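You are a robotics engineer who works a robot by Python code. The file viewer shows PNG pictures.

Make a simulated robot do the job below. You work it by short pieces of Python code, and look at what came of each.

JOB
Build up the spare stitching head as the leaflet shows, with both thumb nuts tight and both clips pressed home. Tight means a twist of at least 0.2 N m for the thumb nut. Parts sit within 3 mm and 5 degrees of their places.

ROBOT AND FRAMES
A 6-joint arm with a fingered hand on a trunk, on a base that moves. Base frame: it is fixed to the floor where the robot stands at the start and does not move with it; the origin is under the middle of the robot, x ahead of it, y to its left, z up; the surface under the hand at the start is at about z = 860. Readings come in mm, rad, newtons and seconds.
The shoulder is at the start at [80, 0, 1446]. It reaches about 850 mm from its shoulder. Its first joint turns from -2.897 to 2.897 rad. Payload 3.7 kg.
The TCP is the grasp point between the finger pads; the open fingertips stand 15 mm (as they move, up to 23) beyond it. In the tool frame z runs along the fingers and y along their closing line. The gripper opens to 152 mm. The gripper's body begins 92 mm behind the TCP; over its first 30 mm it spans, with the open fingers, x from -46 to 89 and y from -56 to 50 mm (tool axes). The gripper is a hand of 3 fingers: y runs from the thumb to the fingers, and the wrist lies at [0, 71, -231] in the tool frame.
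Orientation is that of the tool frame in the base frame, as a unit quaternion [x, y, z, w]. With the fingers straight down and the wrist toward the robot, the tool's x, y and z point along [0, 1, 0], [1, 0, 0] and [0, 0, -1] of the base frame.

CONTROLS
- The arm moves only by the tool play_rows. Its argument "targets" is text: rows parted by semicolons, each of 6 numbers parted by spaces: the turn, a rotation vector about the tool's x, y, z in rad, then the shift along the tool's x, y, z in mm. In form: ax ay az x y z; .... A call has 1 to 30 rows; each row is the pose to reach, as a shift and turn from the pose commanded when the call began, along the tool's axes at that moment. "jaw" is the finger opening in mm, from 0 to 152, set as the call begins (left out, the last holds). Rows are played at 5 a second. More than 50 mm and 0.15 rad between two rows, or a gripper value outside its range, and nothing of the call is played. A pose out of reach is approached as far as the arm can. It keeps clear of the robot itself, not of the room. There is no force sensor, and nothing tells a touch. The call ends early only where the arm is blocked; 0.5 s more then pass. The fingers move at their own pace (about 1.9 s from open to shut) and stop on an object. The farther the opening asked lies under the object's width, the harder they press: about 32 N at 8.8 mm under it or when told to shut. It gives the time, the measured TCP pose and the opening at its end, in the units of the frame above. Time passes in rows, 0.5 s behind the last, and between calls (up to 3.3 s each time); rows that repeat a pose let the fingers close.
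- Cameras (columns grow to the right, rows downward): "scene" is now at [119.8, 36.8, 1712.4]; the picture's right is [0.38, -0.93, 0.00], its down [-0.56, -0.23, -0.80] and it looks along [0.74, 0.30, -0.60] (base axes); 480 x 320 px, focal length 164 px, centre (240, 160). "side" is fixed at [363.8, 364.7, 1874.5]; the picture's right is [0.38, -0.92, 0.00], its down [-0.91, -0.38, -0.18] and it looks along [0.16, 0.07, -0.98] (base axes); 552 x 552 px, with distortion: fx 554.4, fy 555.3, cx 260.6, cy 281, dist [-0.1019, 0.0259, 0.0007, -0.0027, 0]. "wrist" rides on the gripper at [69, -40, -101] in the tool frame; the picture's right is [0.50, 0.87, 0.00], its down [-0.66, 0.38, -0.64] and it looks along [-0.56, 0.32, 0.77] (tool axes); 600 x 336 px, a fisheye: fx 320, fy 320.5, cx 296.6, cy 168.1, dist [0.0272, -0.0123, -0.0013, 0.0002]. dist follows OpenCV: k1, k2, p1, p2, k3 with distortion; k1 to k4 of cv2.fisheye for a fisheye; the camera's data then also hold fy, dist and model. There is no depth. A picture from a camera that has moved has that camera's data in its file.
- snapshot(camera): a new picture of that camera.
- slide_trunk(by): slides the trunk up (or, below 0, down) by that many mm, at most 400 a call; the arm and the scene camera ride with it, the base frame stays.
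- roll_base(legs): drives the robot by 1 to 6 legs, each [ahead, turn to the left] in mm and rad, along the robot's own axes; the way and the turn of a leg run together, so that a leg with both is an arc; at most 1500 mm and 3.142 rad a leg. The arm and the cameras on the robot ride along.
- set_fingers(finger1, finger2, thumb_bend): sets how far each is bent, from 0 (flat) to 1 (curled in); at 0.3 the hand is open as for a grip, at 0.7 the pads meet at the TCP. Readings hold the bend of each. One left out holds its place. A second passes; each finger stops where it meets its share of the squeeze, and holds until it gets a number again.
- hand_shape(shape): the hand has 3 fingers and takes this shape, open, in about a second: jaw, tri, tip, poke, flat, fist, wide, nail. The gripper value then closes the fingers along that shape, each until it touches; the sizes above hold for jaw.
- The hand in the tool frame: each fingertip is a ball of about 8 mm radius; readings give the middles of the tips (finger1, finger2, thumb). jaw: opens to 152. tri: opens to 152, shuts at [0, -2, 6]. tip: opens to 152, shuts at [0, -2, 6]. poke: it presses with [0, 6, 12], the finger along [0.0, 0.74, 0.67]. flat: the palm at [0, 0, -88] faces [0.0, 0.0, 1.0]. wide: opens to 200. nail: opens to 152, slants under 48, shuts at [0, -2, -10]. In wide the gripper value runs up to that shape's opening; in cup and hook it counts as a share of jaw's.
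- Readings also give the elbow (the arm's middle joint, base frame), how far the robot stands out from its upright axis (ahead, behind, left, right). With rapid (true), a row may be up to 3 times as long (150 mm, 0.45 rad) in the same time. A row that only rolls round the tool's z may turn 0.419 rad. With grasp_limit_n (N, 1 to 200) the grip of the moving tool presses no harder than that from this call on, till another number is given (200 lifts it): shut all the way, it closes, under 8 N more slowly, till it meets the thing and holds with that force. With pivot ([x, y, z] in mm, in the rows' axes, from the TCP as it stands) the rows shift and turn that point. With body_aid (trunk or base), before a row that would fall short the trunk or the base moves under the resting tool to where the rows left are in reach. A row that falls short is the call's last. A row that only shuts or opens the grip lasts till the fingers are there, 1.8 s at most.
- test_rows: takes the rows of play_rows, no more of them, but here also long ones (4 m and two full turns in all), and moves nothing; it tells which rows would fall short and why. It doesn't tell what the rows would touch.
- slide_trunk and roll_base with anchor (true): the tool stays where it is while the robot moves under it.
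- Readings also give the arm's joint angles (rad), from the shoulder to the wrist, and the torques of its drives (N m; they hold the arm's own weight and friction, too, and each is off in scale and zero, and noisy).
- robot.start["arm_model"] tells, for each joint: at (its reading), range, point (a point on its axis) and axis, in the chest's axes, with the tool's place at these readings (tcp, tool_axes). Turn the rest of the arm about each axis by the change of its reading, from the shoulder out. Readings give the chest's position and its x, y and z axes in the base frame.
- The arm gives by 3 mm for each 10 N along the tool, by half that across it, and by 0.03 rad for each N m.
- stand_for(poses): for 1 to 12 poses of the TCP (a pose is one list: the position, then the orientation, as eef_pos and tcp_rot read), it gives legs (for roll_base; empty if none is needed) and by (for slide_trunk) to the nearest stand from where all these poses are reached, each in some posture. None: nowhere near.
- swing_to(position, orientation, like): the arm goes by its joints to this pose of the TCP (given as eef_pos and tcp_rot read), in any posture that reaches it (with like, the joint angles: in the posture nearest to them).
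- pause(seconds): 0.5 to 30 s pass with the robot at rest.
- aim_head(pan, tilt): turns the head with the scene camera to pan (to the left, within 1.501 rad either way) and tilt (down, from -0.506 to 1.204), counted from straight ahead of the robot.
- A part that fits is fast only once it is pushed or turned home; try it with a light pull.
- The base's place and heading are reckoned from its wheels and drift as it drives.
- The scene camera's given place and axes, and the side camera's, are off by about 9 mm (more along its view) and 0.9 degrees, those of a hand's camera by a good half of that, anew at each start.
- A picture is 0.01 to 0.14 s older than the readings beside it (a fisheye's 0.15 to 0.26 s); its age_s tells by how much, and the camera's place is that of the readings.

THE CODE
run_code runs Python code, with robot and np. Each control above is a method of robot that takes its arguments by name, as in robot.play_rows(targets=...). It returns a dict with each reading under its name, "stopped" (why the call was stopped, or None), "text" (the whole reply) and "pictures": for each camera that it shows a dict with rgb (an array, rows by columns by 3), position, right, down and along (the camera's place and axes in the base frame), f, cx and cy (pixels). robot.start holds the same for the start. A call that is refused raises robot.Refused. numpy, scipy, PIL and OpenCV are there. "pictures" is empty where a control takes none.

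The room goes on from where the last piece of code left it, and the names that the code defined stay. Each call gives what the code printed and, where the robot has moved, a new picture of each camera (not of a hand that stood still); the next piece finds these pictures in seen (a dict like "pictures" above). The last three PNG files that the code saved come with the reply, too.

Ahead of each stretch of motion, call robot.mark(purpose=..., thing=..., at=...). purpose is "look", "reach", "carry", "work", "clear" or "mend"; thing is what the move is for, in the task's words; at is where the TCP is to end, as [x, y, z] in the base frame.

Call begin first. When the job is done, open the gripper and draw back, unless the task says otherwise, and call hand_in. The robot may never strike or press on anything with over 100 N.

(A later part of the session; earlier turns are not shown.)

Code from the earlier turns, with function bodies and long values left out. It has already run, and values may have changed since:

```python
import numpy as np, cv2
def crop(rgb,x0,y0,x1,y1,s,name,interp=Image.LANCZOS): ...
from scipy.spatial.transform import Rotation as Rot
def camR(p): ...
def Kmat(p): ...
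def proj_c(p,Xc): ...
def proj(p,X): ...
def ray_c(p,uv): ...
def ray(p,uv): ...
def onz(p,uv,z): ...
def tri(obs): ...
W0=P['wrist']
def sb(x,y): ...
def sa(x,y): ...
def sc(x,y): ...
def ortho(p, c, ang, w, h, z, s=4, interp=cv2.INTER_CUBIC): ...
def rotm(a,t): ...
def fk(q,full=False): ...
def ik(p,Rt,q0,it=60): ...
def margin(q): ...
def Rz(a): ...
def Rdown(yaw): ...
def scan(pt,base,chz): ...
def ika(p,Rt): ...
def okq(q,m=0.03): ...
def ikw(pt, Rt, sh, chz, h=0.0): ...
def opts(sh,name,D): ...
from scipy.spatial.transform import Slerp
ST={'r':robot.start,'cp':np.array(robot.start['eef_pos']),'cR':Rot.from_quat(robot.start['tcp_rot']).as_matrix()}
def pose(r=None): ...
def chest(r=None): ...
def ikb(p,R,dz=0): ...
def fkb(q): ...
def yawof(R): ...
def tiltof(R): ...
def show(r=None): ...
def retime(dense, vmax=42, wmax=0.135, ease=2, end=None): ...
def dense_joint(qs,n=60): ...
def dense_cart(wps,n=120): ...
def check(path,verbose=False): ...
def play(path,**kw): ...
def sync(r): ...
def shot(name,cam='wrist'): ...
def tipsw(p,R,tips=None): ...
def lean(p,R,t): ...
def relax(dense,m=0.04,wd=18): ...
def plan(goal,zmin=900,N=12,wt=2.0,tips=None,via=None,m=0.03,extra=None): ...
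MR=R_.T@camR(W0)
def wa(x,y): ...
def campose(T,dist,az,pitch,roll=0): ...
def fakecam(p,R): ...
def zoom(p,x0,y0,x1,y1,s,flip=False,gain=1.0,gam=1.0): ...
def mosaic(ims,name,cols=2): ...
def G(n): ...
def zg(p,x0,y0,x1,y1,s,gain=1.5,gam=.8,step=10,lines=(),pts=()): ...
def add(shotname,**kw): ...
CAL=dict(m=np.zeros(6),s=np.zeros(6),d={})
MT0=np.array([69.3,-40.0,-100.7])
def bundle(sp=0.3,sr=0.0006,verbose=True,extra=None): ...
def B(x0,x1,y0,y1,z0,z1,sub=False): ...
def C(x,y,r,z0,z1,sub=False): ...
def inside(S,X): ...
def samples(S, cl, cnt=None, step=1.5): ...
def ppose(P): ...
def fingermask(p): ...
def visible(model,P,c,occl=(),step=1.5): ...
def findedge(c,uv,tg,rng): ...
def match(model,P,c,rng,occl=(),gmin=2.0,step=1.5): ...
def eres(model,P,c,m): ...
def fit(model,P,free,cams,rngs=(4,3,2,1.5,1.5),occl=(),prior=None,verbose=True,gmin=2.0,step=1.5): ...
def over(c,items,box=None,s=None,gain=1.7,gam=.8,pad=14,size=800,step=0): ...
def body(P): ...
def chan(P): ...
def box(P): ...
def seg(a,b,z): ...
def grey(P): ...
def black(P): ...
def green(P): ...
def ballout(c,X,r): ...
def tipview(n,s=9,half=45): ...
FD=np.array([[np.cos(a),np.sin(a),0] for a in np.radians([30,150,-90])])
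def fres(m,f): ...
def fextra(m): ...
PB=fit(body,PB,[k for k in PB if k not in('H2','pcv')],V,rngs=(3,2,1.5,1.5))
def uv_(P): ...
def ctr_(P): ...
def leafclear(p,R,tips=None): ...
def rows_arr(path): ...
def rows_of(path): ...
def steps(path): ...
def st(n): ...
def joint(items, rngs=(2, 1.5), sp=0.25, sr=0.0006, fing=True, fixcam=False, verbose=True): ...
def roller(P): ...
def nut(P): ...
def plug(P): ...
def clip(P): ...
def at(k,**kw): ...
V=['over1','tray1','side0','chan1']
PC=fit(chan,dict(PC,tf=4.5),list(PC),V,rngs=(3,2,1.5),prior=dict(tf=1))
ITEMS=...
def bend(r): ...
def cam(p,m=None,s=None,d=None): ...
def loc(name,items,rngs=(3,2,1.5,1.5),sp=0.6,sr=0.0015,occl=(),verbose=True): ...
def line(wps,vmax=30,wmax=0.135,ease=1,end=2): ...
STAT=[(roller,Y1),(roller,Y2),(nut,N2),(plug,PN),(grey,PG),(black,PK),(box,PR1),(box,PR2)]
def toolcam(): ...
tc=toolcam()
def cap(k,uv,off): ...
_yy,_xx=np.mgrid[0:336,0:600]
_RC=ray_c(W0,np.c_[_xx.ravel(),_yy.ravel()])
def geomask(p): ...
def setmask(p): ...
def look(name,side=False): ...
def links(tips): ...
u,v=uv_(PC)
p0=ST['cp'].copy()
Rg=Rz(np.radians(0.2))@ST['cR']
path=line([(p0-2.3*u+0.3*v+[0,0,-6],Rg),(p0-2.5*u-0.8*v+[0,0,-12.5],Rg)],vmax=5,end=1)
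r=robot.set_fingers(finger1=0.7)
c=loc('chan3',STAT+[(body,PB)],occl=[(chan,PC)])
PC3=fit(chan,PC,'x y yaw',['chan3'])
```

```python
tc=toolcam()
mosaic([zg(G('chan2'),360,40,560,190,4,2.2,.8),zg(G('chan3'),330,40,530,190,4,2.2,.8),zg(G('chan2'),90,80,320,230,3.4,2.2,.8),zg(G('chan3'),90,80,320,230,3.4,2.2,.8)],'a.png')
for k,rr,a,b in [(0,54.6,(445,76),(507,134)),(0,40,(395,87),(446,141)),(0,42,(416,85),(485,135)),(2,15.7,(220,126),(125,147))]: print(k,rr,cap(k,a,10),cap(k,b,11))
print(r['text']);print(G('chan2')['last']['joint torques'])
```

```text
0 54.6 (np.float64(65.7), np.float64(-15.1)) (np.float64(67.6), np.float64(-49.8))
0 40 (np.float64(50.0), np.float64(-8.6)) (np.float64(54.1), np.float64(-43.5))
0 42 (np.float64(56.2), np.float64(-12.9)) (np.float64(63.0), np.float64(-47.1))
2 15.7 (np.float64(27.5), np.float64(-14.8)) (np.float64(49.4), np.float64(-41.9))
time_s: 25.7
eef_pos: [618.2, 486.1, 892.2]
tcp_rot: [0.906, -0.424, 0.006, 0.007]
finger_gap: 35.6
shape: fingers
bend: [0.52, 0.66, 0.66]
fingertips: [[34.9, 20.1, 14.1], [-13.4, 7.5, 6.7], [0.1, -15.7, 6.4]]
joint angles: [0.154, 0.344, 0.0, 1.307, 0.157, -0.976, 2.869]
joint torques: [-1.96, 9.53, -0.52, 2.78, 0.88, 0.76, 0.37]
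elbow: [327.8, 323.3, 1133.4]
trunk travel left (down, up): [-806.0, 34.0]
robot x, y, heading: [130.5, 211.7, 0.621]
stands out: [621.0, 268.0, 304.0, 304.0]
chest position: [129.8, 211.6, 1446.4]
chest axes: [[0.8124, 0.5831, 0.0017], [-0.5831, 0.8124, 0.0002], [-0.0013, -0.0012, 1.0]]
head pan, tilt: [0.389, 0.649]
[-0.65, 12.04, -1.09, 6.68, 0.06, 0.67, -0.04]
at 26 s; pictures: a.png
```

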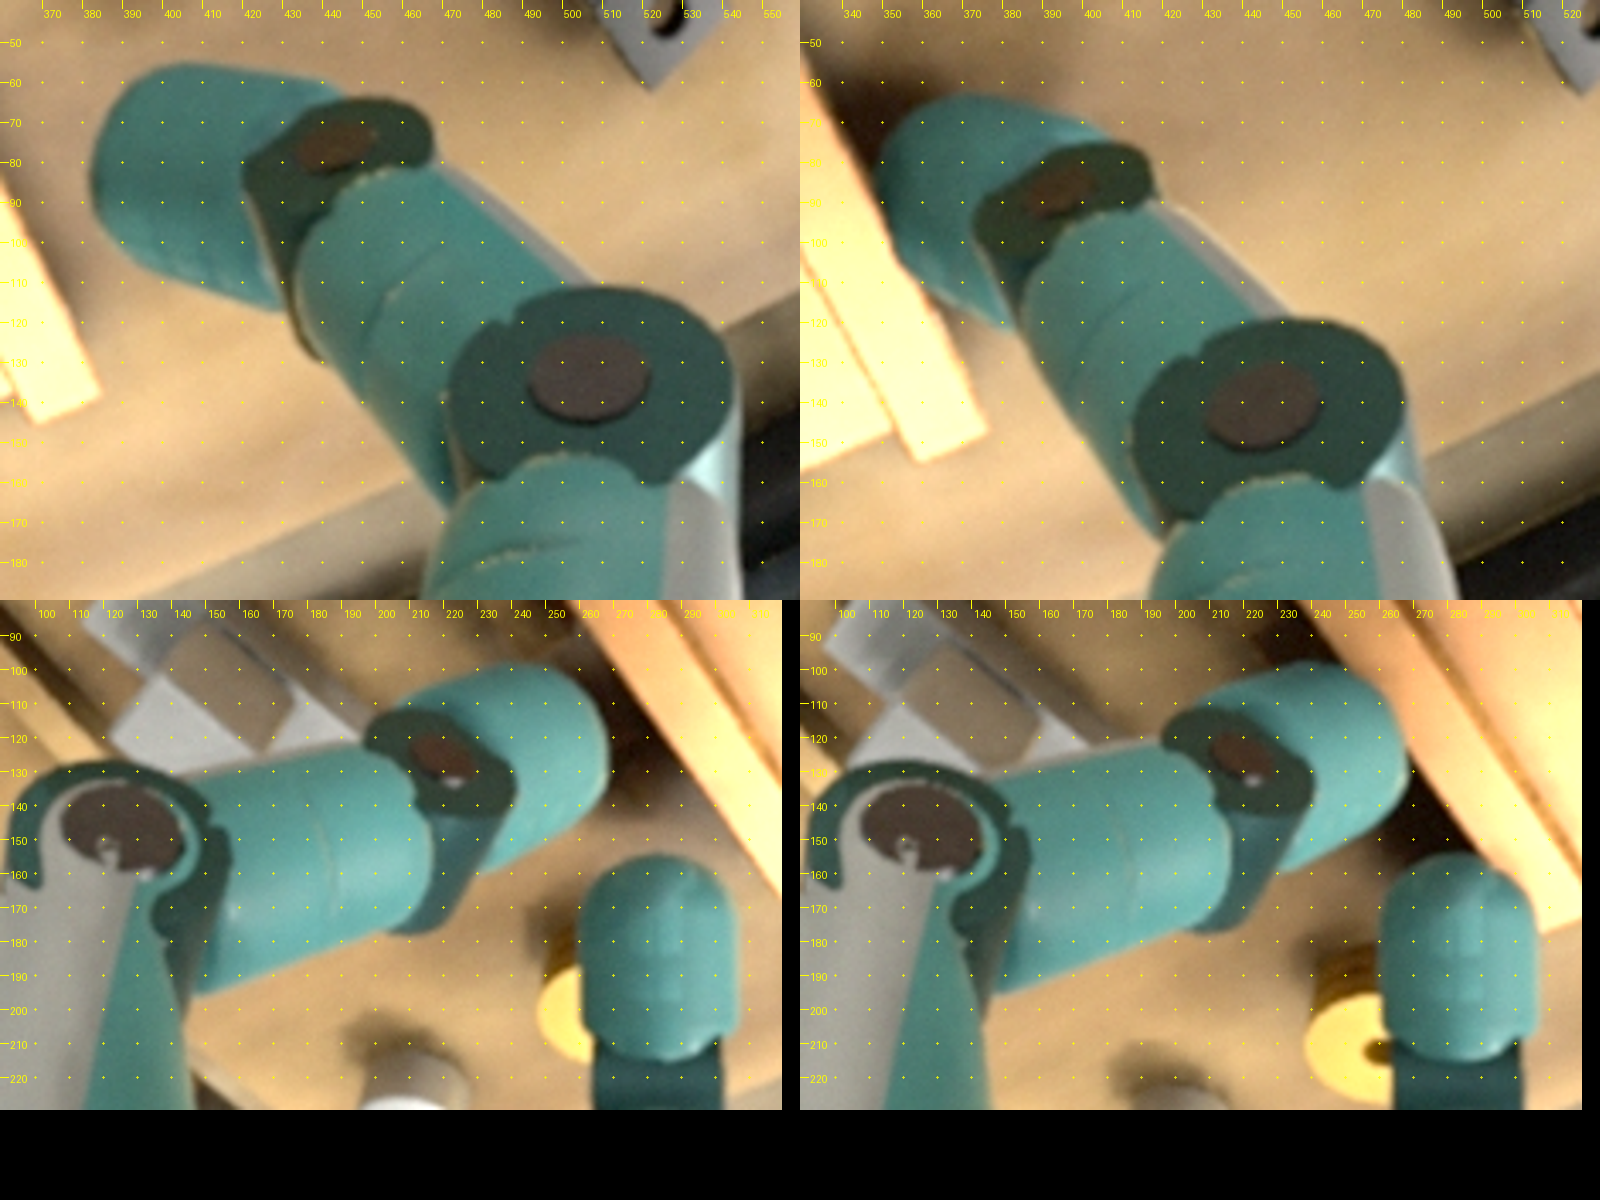

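```python
robot.mark(purpose='mend',thing='orange channel (step 2)',at=ST['cp'].round().tolist())
r=robot.set_fingers(finger1=0.49);ST['r']=r;show();print(r['joint torques'])
look('chan4');c=loc('chan4',STAT+[(body,PB)],occl=[(chan,PC3)])
PC4=fit(chan,PC3,'x y yaw',['chan4']);print({k:round(PC4[k]-PC[k],2) for k in('x','y','yaw')})
print((tipsw(c['tp'],c['tR'])-ctr_(PC4))@ppose(PC4)[1])
mosaic([over('chan4',[(chan,PC4)]+STAT,box=(130,0,530,220),s=4)],'a.png',1)
```

```text
t 27.0 stopped None p [617.4 487.1 891.6] yaw -140.3 tilt 0.9 err [-0.03 -1.34  4.2 ] [-0.81 -0.38 -0.45] gap 44.6 bend [0.47, 0.66, 0.66] tips [[43.3, 25.5, 13.1], [-13.4, 7.5, 6.7], [0.1, -15.7, 6.4]] q [0.155, 0.344, 0.0, 1.306, 0.162, -0.972, 2.866] chest [129.9, 212.1, 1446.5]
[-1.97, 9.95, -1.06, 3.08, 0.62, 0.49, 0.28]
chan4 d [-0.25  0.9  -0.31] [ 0.35  0.01 -0.07] n 1139 med 0.29 | tcp [617.83 486.71 890.22] yaw -140.40 | minus cmd [ 0.4  -1.72  2.82] [-0.61 -0.39 -0.54]
chan x=656.87(0.11) y=475.28(0.03) yaw=8.93(0.06) | [('chan4', 313, 0.16)]
{'x': 0.07, 'y': 1.19, 'yaw': -1.08}
[[-36.57 -33.05   9.07]
 [-50.04  24.97  14.73]
 [-23.2   25.2   15.16]]
at 27 s; pictures: scene, wrist, side, a.png
```

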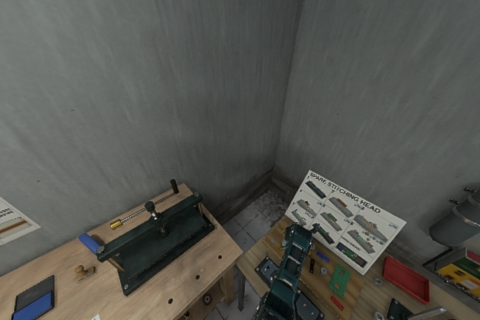

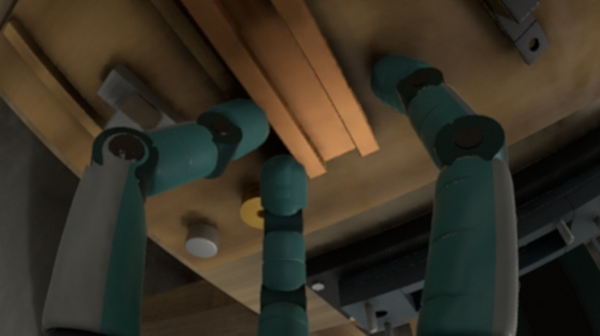

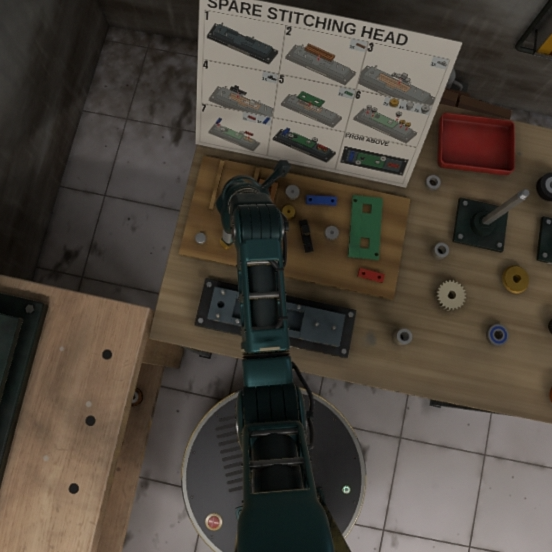

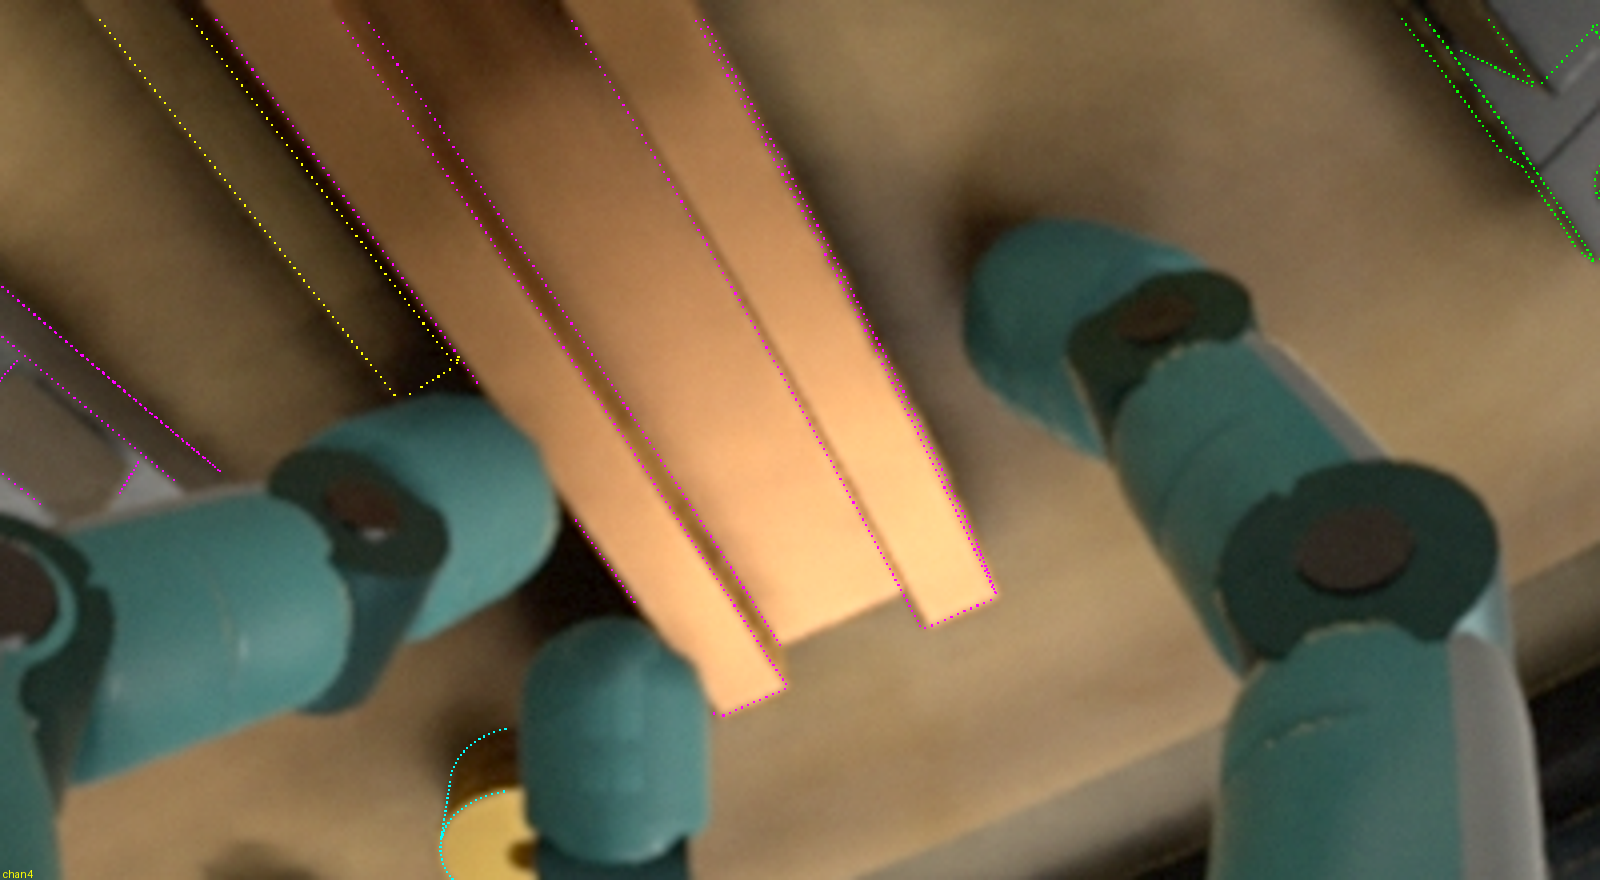

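```python
u,v=uv_(PC4);tips=np.array(ST['r']['fingertips']);pm=(tips[1]+tips[2])/2
Rg=rotm(u,np.radians(-8))@Rdown(np.radians(PC4['yaw']-150))
gp=ctr_(PC4)-36.3*u+26.8*v+[0,0,11.8]-Rg@pm
T=tips.copy();T[0]=[35.5,20.5,14.1];print((tipsw(gp,Rg,T)-ctr_(PC4))@ppose(PC4)[1],gp,ST['cp'],ikb(gp,Rg))
mid=(gp+ST['cp'])/2+0.6*v+[0,0,0.5];Rm=Slerp([0,1],Rot.from_matrix([ST['cR'],Rg]))(0.5).as_matrix()
path=line([(mid,Rm),(gp,Rg)],vmax=5,wmax=0.06,end=1);print(len(path),check(path))
r=play(path);show();print(r['joint torques'])
look('chan5');c=loc('chan5',STAT+[(body,PB)],occl=[(chan,PC4)])
PC5=fit(chan,PC4,'x y yaw',['chan5']);print({k:round(PC5[k]-PC[k],2) for k in('x','y','yaw')})
print((tipsw(c['tp'],c['tR'])-ctr_(PC5))@ppose(PC5)[1])
mosaic([over('chan5',[(chan,PC5)]+STAT,box=(130,0,530,220),s=4)],'a.png',1)
```

```text
[[-36.53 -22.58  11.12]
 [-49.72  26.82  11.65]
 [-22.88  26.78  11.95]] [617.68 489.35 888.01] [617.43 488.44 887.4 ] [ 0.08  0.38  0.    1.24 -0.02 -0.98  2.97]
4 0.03685607330326324
t 28.4 stopped None p [617.7 489.8 888.7] yaw -141.3 tilt 8.0 err [0.02 0.45 0.69] [ 0.03 -0.08  0.  ] gap 41.4 bend [0.49, 0.66, 0.66] tips [[41.2, 23.5, 8.6], [-14.3, 7.8, 7.0], [0.1, -15.7, 6.4]] q [0.082, 0.377, 0.0, 1.251, -0.014, -0.99, 2.965] chest [130.6, 212.4, 1445.3]
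[-0.61, 12.73, -0.37, 5.75, -0.02, 0.47, -0.16]
chan5 d [ 0.19  1.09 -1.11] [ 0.18 -0.13 -0.13] n 1110 med 0.24 | tcp [617.54 488.72 887.12] yaw -141.59 | minus cmd [-0.14 -0.63 -0.88] [ 0.22 -0.04 -0.29]
chan x=656.95(0.12) y=474.98(0.04) yaw=8.98(0.06) | [('chan5', 250, 0.29)]
{'x': 0.16, 'y': 0.88, 'yaw': -1.03}
[[-36.82 -28.43  16.4 ]
 [-50.64  27.26  10.39]
 [-23.09  26.47  11.11]]
at 28 s; pictures: scene, wrist, side, a.png
```

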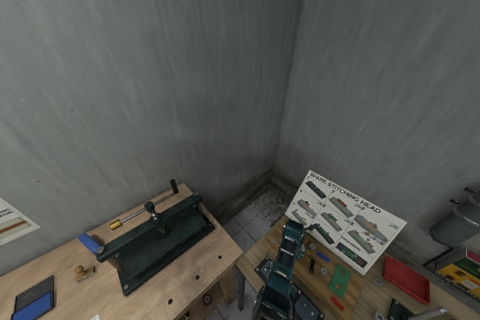

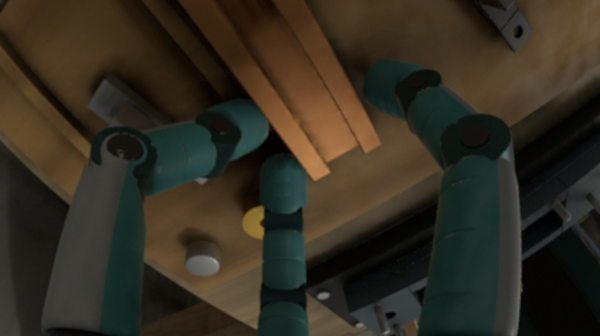

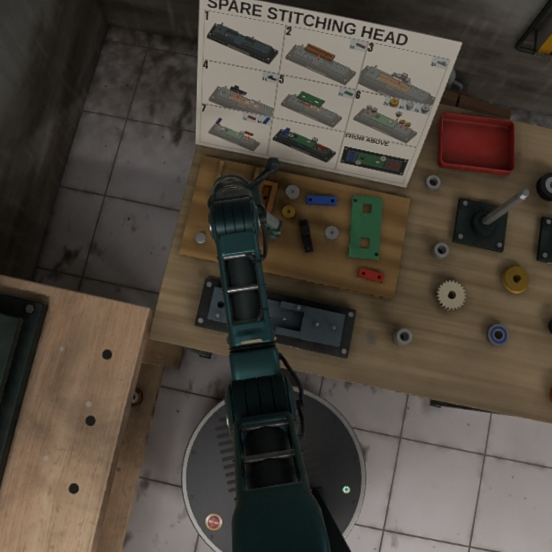

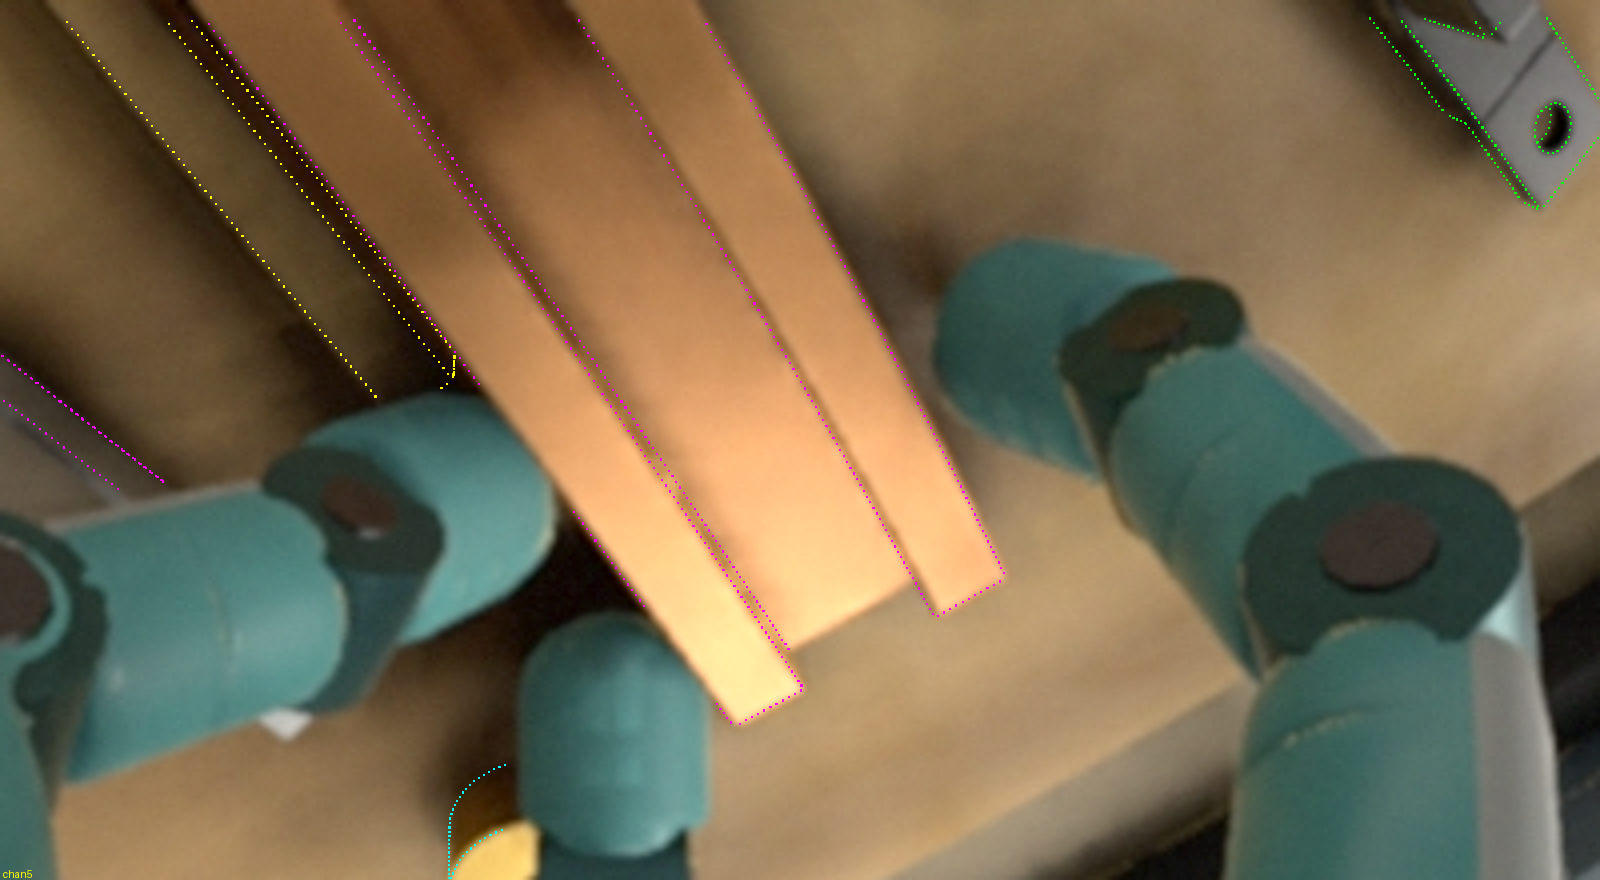

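```python
look('chan5b');tc=toolcam()
mosaic([zg(G(n),340,45,520,165,4.5,2.2,.8) for n in('chan3','chan4','chan5','chan5b')],'a.png')
print(np.abs(np.asarray(G('chan5')['rgb']).astype(float)/np.mean(G('chan5')['rgb'])-np.asarray(G('chan5b')['rgb'])/np.mean(G('chan5b')['rgb'])).max())
```

```text
0.12622590394420463
at 28 s; pictures: a.png
```

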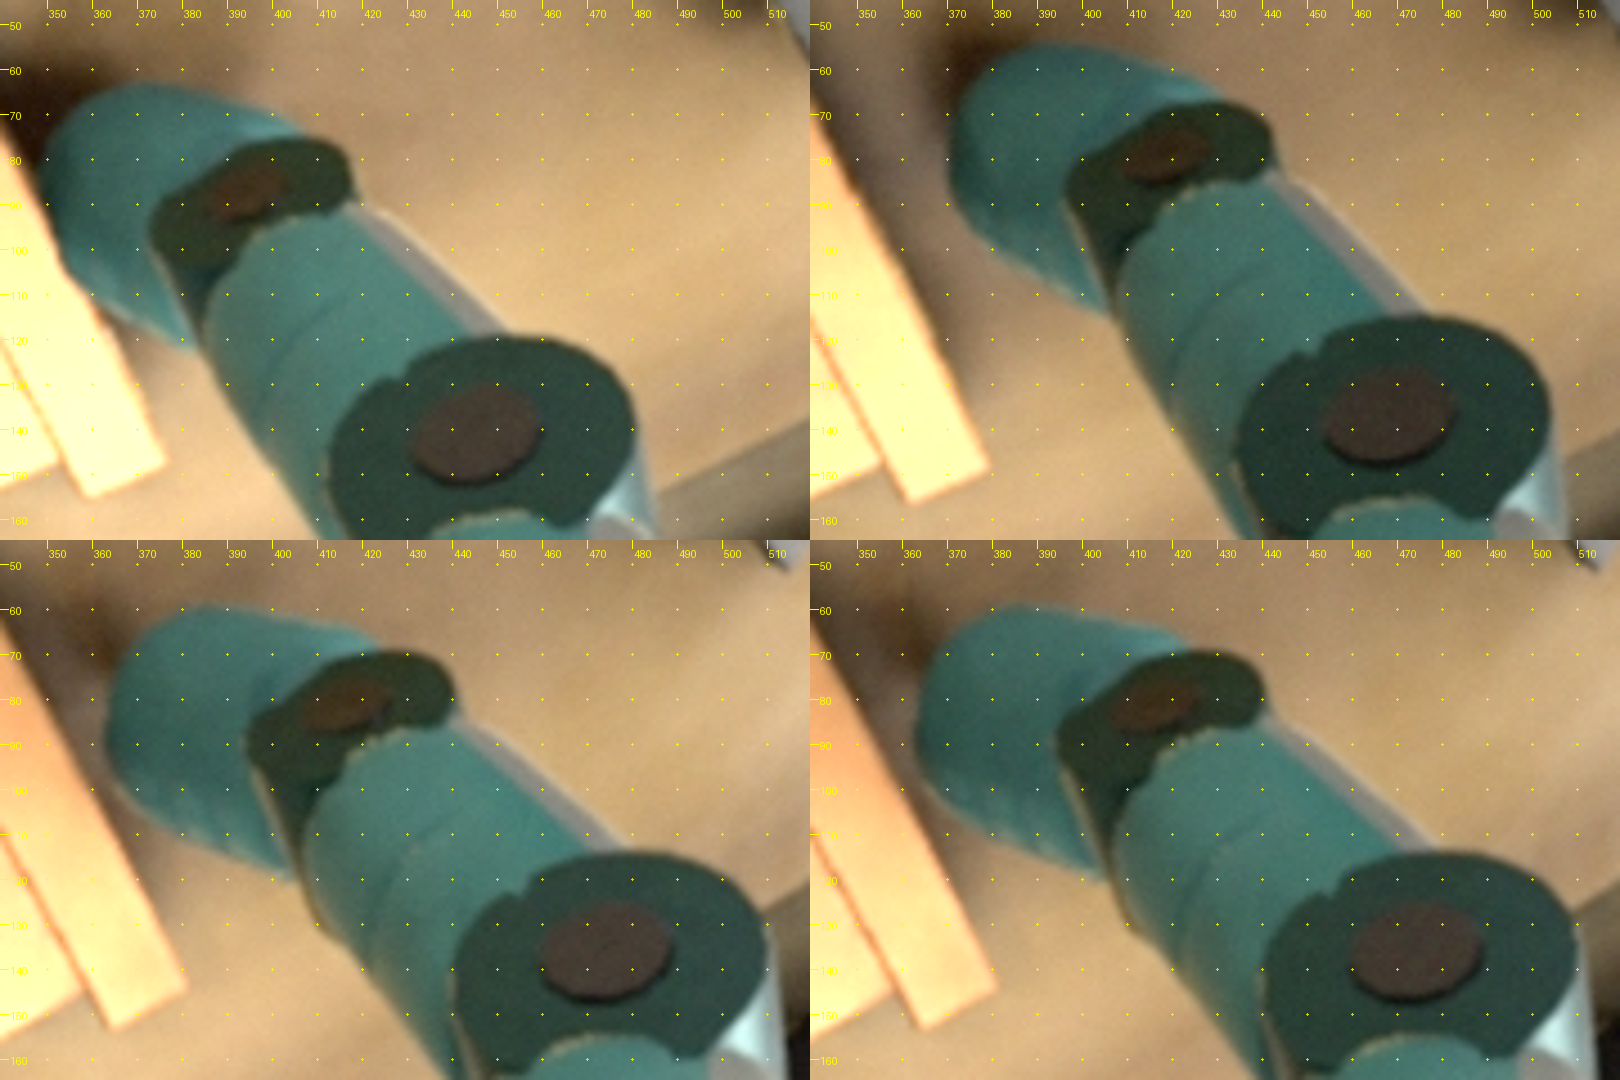

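```python
u,v=uv_(PC5);tips=np.array(ST['r']['fingertips']);pm=(tips[1]+tips[2])/2
Rg=rotm(u,np.radians(-4.0))@Rdown(np.radians(PC5['yaw']-150+0.3))
gp=ctr_(PC5)-36.5*u+26.8*v+[0,0,11.9]-Rg@pm
path=line([(gp,Rg)],vmax=5,wmax=0.06,end=1);print(len(path),check(path))
robot.mark(purpose='reach',thing='orange channel (step 2)',at=gp.round().tolist())
r=play(path,grasp_limit_n=15);show()
r=robot.set_fingers(finger1=0.54);ST['r']=r;show();print(r['joint torques'])
look('chan6');c=loc('chan6',STAT+[(body,PB)],occl=[(chan,PC5)])
PC6=fit(chan,PC5,'x y yaw',['chan6']);print({k:round(PC6[k]-PC[k],2) for k in('x','y','yaw')})
print((tipsw(c['tp'],c['tR'])-ctr_(PC6))@ppose(PC6)[1])
mosaic([over('chan6',[(chan,PC6)]+STAT,box=(130,0,530,220),s=4)],'a.png',1)
```

```text
3 0.04916384915561167
t 29.5 stopped None p [618.1 487.3 888.4] yaw -141.1 tilt 3.9 err [ 0.02 -0.94  0.62] [ 0.07 -0.08 -0.35] gap 41.8 bend [0.49, 0.66, 0.67] tips [[41.2, 23.8, 6.6], [-14.3, 7.8, 7.0], [0.1, -14.7, 6.7]] q [0.12, 0.354, 0.0, 1.281, 0.075, -0.974, 2.922] chest [130.5, 212.6, 1445.3]
t 30.7 stopped None p [618.5 487.3 888.4] yaw -141.3 tilt 3.9 err [ 0.42 -0.94  0.62] [ 0.07 -0.09 -0.51] gap 34.4 bend [0.53, 0.66, 0.66] tips [[34.9, 19.6, 5.4], [-14.3, 8.5, 5.9], [-0.1, -14.3, 5.5]] q [0.12, 0.354, 0.0, 1.283, 0.073, -0.972, 2.922] chest [130.7, 212.5, 1445.3]
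[-1.05, 12.5, -1.21, 5.63, 0.06, 0.41, -0.07]
chan6 d [ 0.46 -0.06 -0.66] [ 0.08  0.03 -0.16] n 1121 med 0.24 | tcp [617.76 486.75 886.85] yaw -141.47 | minus cmd [-0.32 -1.48 -0.94] [ 0.16 -0.21 -0.69]
chan x=656.42(0.12) y=475.93(0.04) yaw=8.56(0.06) | [('chan6', 283, 0.23)]
{'x': -0.37, 'y': 1.84, 'yaw': -1.44}
[[-36.12 -23.84  15.53]
 [-51.11  24.17  11.72]
 [-24.27  23.31  12.28]]
at 31 s; pictures: scene, wrist, side, a.png
```

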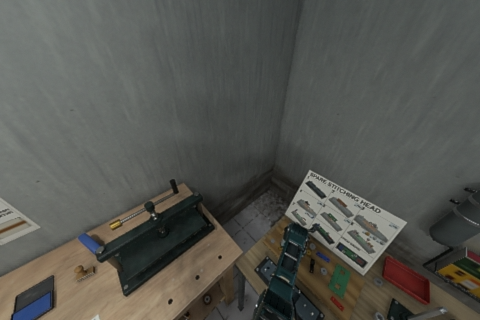

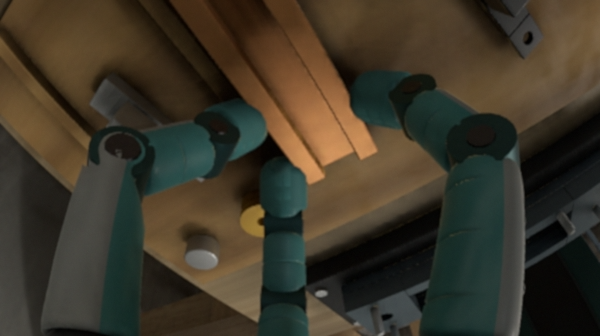

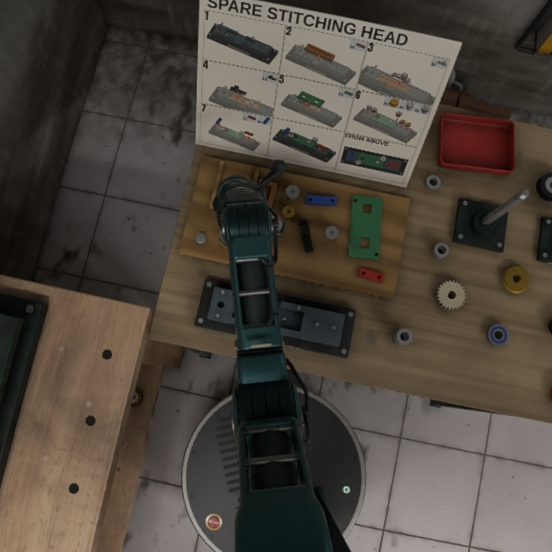

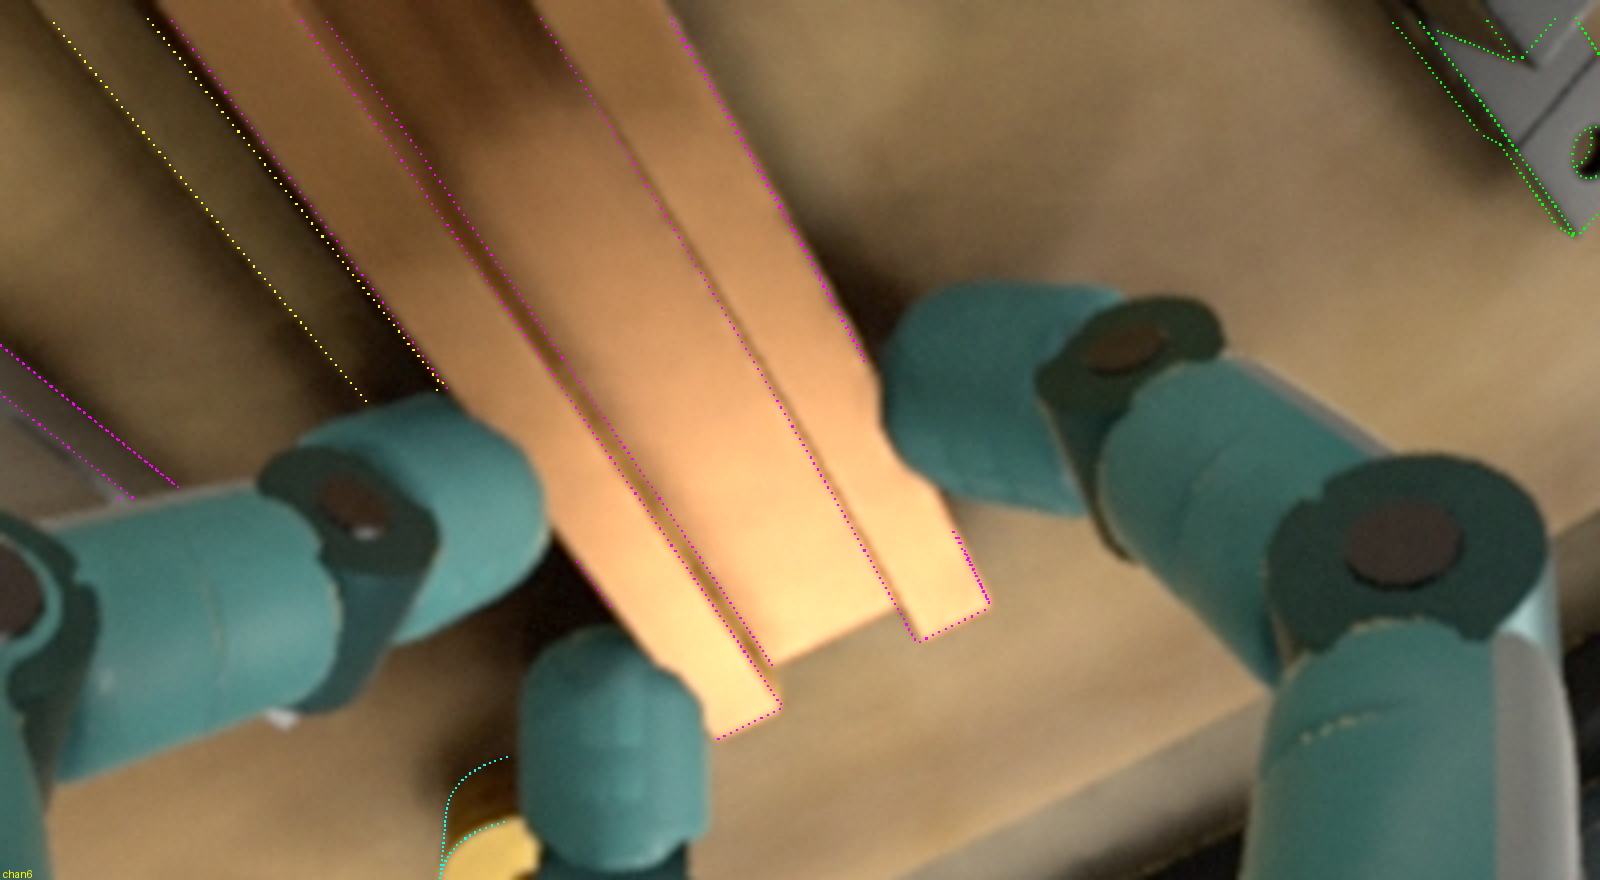

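```python
u,v=uv_(PC6);tips=np.array(ST['r']['fingertips']);pm=(tips[1]+tips[2])/2
pw=ST['cp']+ST['cR']@pm
Rg=rotm(u,np.radians(5.0))@ST['cR'];gp=pw+[0,0,-1.2]-Rg@pm
path=line([(gp,Rg)],vmax=5,wmax=0.05,end=1);print(len(path),check(path))
r=play(path);show()
r=robot.set_fingers(finger1=0.565);ST['r']=r;show();print(r['joint torques'])
look('chan7');c=loc('chan7',STAT+[(body,PB)],occl=[(chan,PC6)])
PC7=fit(chan,PC6,'x y yaw',['chan7']);print({k:round(PC7[k]-PC[k],2) for k in('x','y','yaw')})
fit(chan,dict(PC7,rx=0,ry=0),'x y z yaw rx ry',['chan7'])
print((tipsw(c['tp'],c['tR'])-ctr_(PC7))@ppose(PC7)[1])
mosaic([over('chan7',[(chan,PC7)]+STAT,box=(130,0,530,220),s=4)],'a.png',1)
```

```text
3 0.10120511300793655
t 31.7 stopped None p [616.8 487.4 887. ] yaw -141.1 tilt 1.0 err [-1.36 -0.33  1.07] [ 0.03 -0.1  -0.36] gap 35.5 bend [0.53, 0.66, 0.66] tips [[34.9, 19.6, 5.4], [-12.2, 8.4, 7.3], [-0.1, -16.0, 6.1]] q [0.168, 0.337, 0.0, 1.297, 0.192, -0.948, 2.866] chest [129.8, 213.2, 1445.3]
t 32.5 stopped None p [617.1 487.1 887.5] yaw -141.1 tilt 0.8 err [-1.06 -0.63  1.57] [-0.22 -0.1  -0.36] gap 35.1 bend [0.53, 0.65, 0.66] tips [[35.1, 20.4, 7.0], [-15.7, 8.9, 6.5], [-0.1, -16.0, 6.1]] q [0.166, 0.337, 0.0, 1.297, 0.187, -0.951, 2.868] chest [129.7, 213.2, 1445.3]
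[-0.9, 10.58, -1.33, 3.19, 0.27, 0.5, 0.14]
chan7 d [-0.25  0.88 -0.22] [ 0.16 -0.04 -0.13] n 1126 med 0.26 | tcp [617.76 486.74 886.47] yaw -141.25 | minus cmd [-0.39 -0.99  0.54] [-0.13 -0.13 -0.52]
chan x=656.43(0.11) y=476.22(0.03) yaw=8.49(0.06) | [('chan7', 269, 0.14)]
{'x': -0.36, 'y': 2.13, 'yaw': -1.51}
chan x=656.02(0.44) y=476.15(0.09) z=868.72(0.26) yaw=8.27(0.17) rx=0.27(0.32) ry=-0.71(0.54) | [('chan7', 271, 0.15)]
[[-36.6  -24.38  10.24]
 [-52.27  25.29  11.43]
 [-22.9   24.35  11.89]]
at 33 s; pictures: scene, wrist, side, a.png
```

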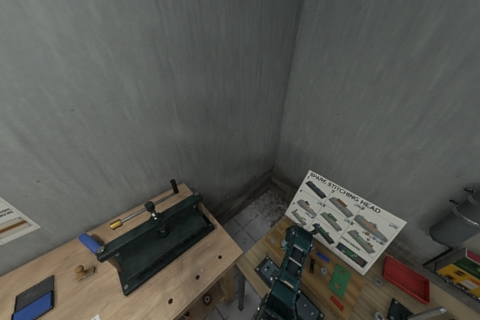

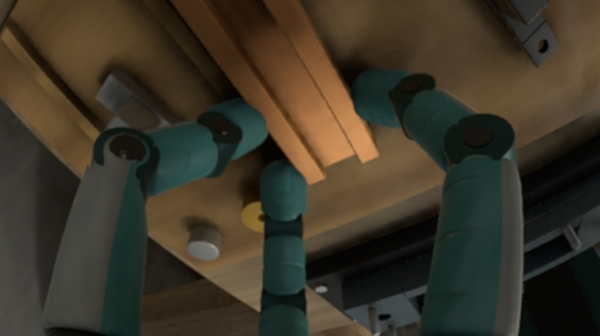

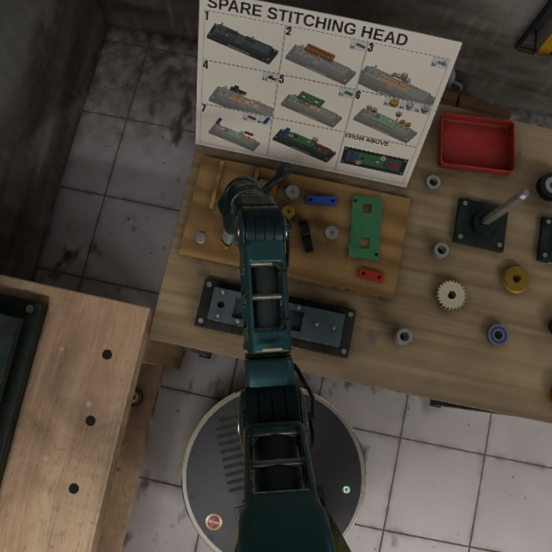

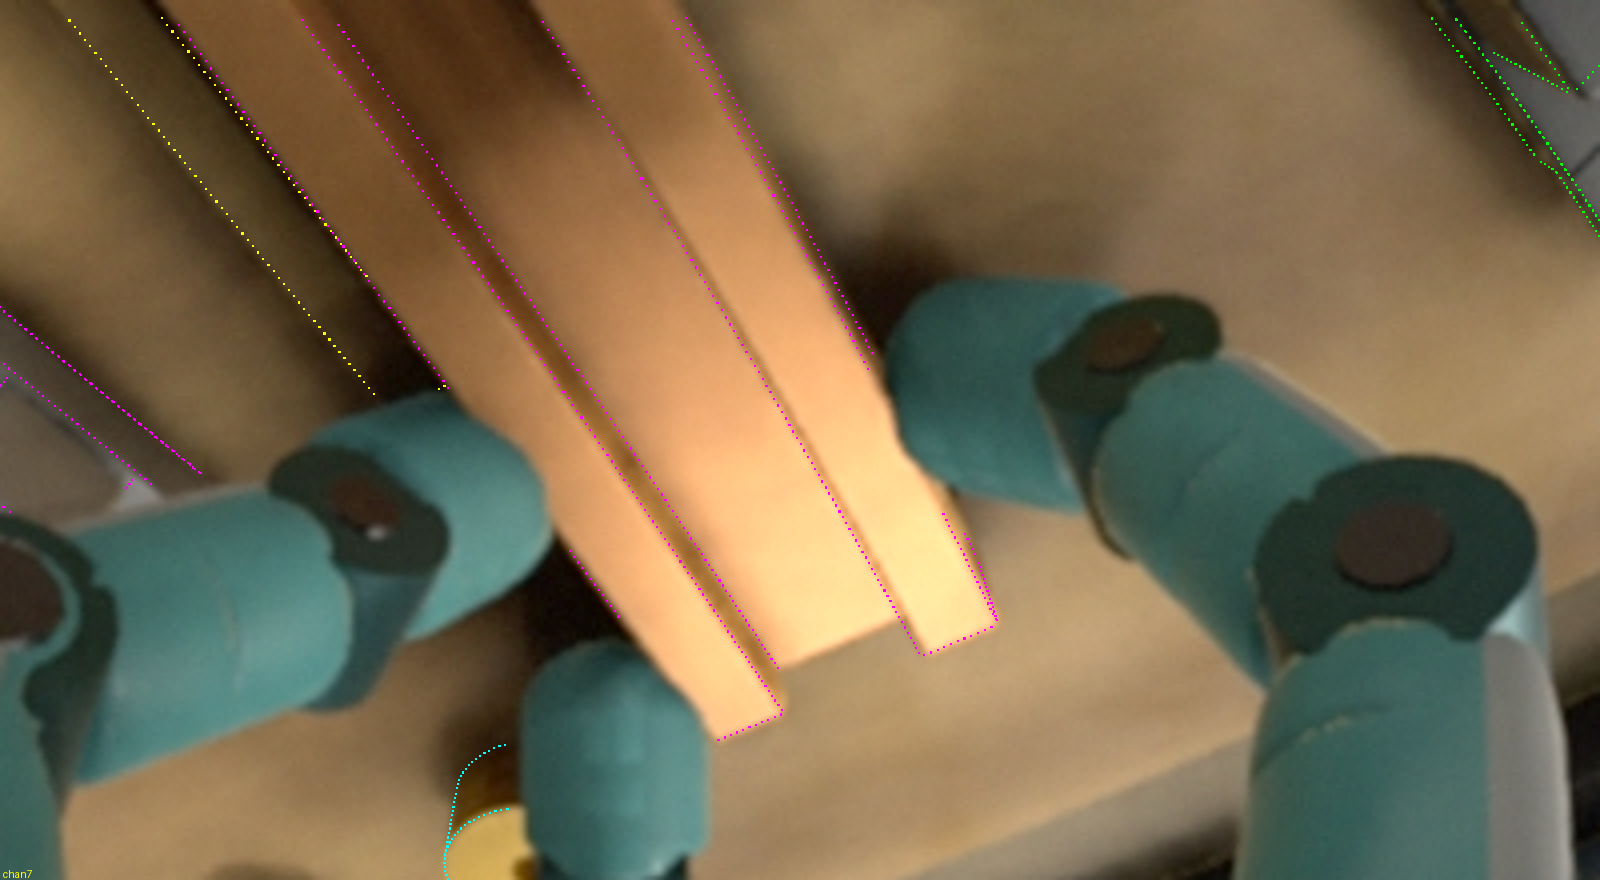

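```python
def setpose(P,t,R):
    q=Rot.from_matrix(R).as_quat();yaw=2*np.arctan2(q[2],q[3]);rv=Rot.from_matrix(Rz(-yaw)@R).as_rotvec()
    return dict(P,x=float(t[0]),y=float(t[1]),z=float(t[2]),yaw=float((np.degrees(yaw)+180)%360-180),rx=float(np.degrees(rv[0])),ry=float(np.degrees(rv[1])))
def inhand(P,c): t,R=ppose(P);return c['tR'].T@(t-c['tp']),c['tR'].T@R
def held(P,H,c): return setpose(P,c['tp']+c['tR']@H[0],c['tR']@H[1])
def dH(H1,H2): return H1[1].T@(H2[0]-H1[0]),np.degrees(Rot.from_matrix(H1[1].T@H2[1]).as_rotvec())
HC=inhand(PC7,cam('chan7'))
robot.mark(purpose='carry',thing='orange channel (step 2)',at=[480,425,905])
path=line([(ST['cp']+[0,0,17],ST['cR'])],vmax=6,end=1);r=play(path);show();print(r['joint torques'])
look('chan8',True);Q=held(PC7,HC,cam('chan8'));c=loc('chan8',STAT+[(body,PB)],occl=[(chan,Q)]);Q=held(PC7,HC,c)
Q2=fit(chan,Q,'x y z yaw rx ry',['chan8'],rngs=(6,4,3,2,1.5));print(dH(HC,inhand(Q2,c)))
mosaic([over('chan8',[(chan,Q2),(chan,Q)],box=(130,0,530,220),s=4)],'a.png',1)
```

```text
t 33.9 stopped None p [618.6 487.9 903.3] yaw -141.1 tilt 1.2 err [0.44 0.17 0.37] [ 0.18 -0.04 -0.36] gap 27.3 bend [0.57, 0.68, 0.66] tips [[28.0, 16.4, 7.2], [-12.2, 7.2, 5.5], [-0.2, -14.8, 5.4]] q [0.169, 0.337, 0.0, 1.36, 0.185, -1.011, 2.88] chest [132.1, 213.1, 1445.0]
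[-0.81, 12.55, -0.83, 5.36, 0.17, 0.63, -0.01]
chan8 d [-0.43 -0.49 -0.24] [ 0.02  0.04 -0.12] n 1244 med 0.23 | tcp [619.47 487.65 902.34] yaw -141.32 | minus cmd [ 1.31 -0.08 -0.59] [ 0.16 -0.01 -0.59]
chan x=665.38(0.51) y=477.72(0.17) z=886.17(0.49) yaw=9.72(0.34) rx=5.13(0.42) ry=12.72(1.31) | [('chan8', 133, 0.26)]
(array([ 7.3 , -0.52,  1.81]), array([ 4.68, 12.71,  1.25]))
at 34 s; pictures: scene, wrist, side, a.png
```

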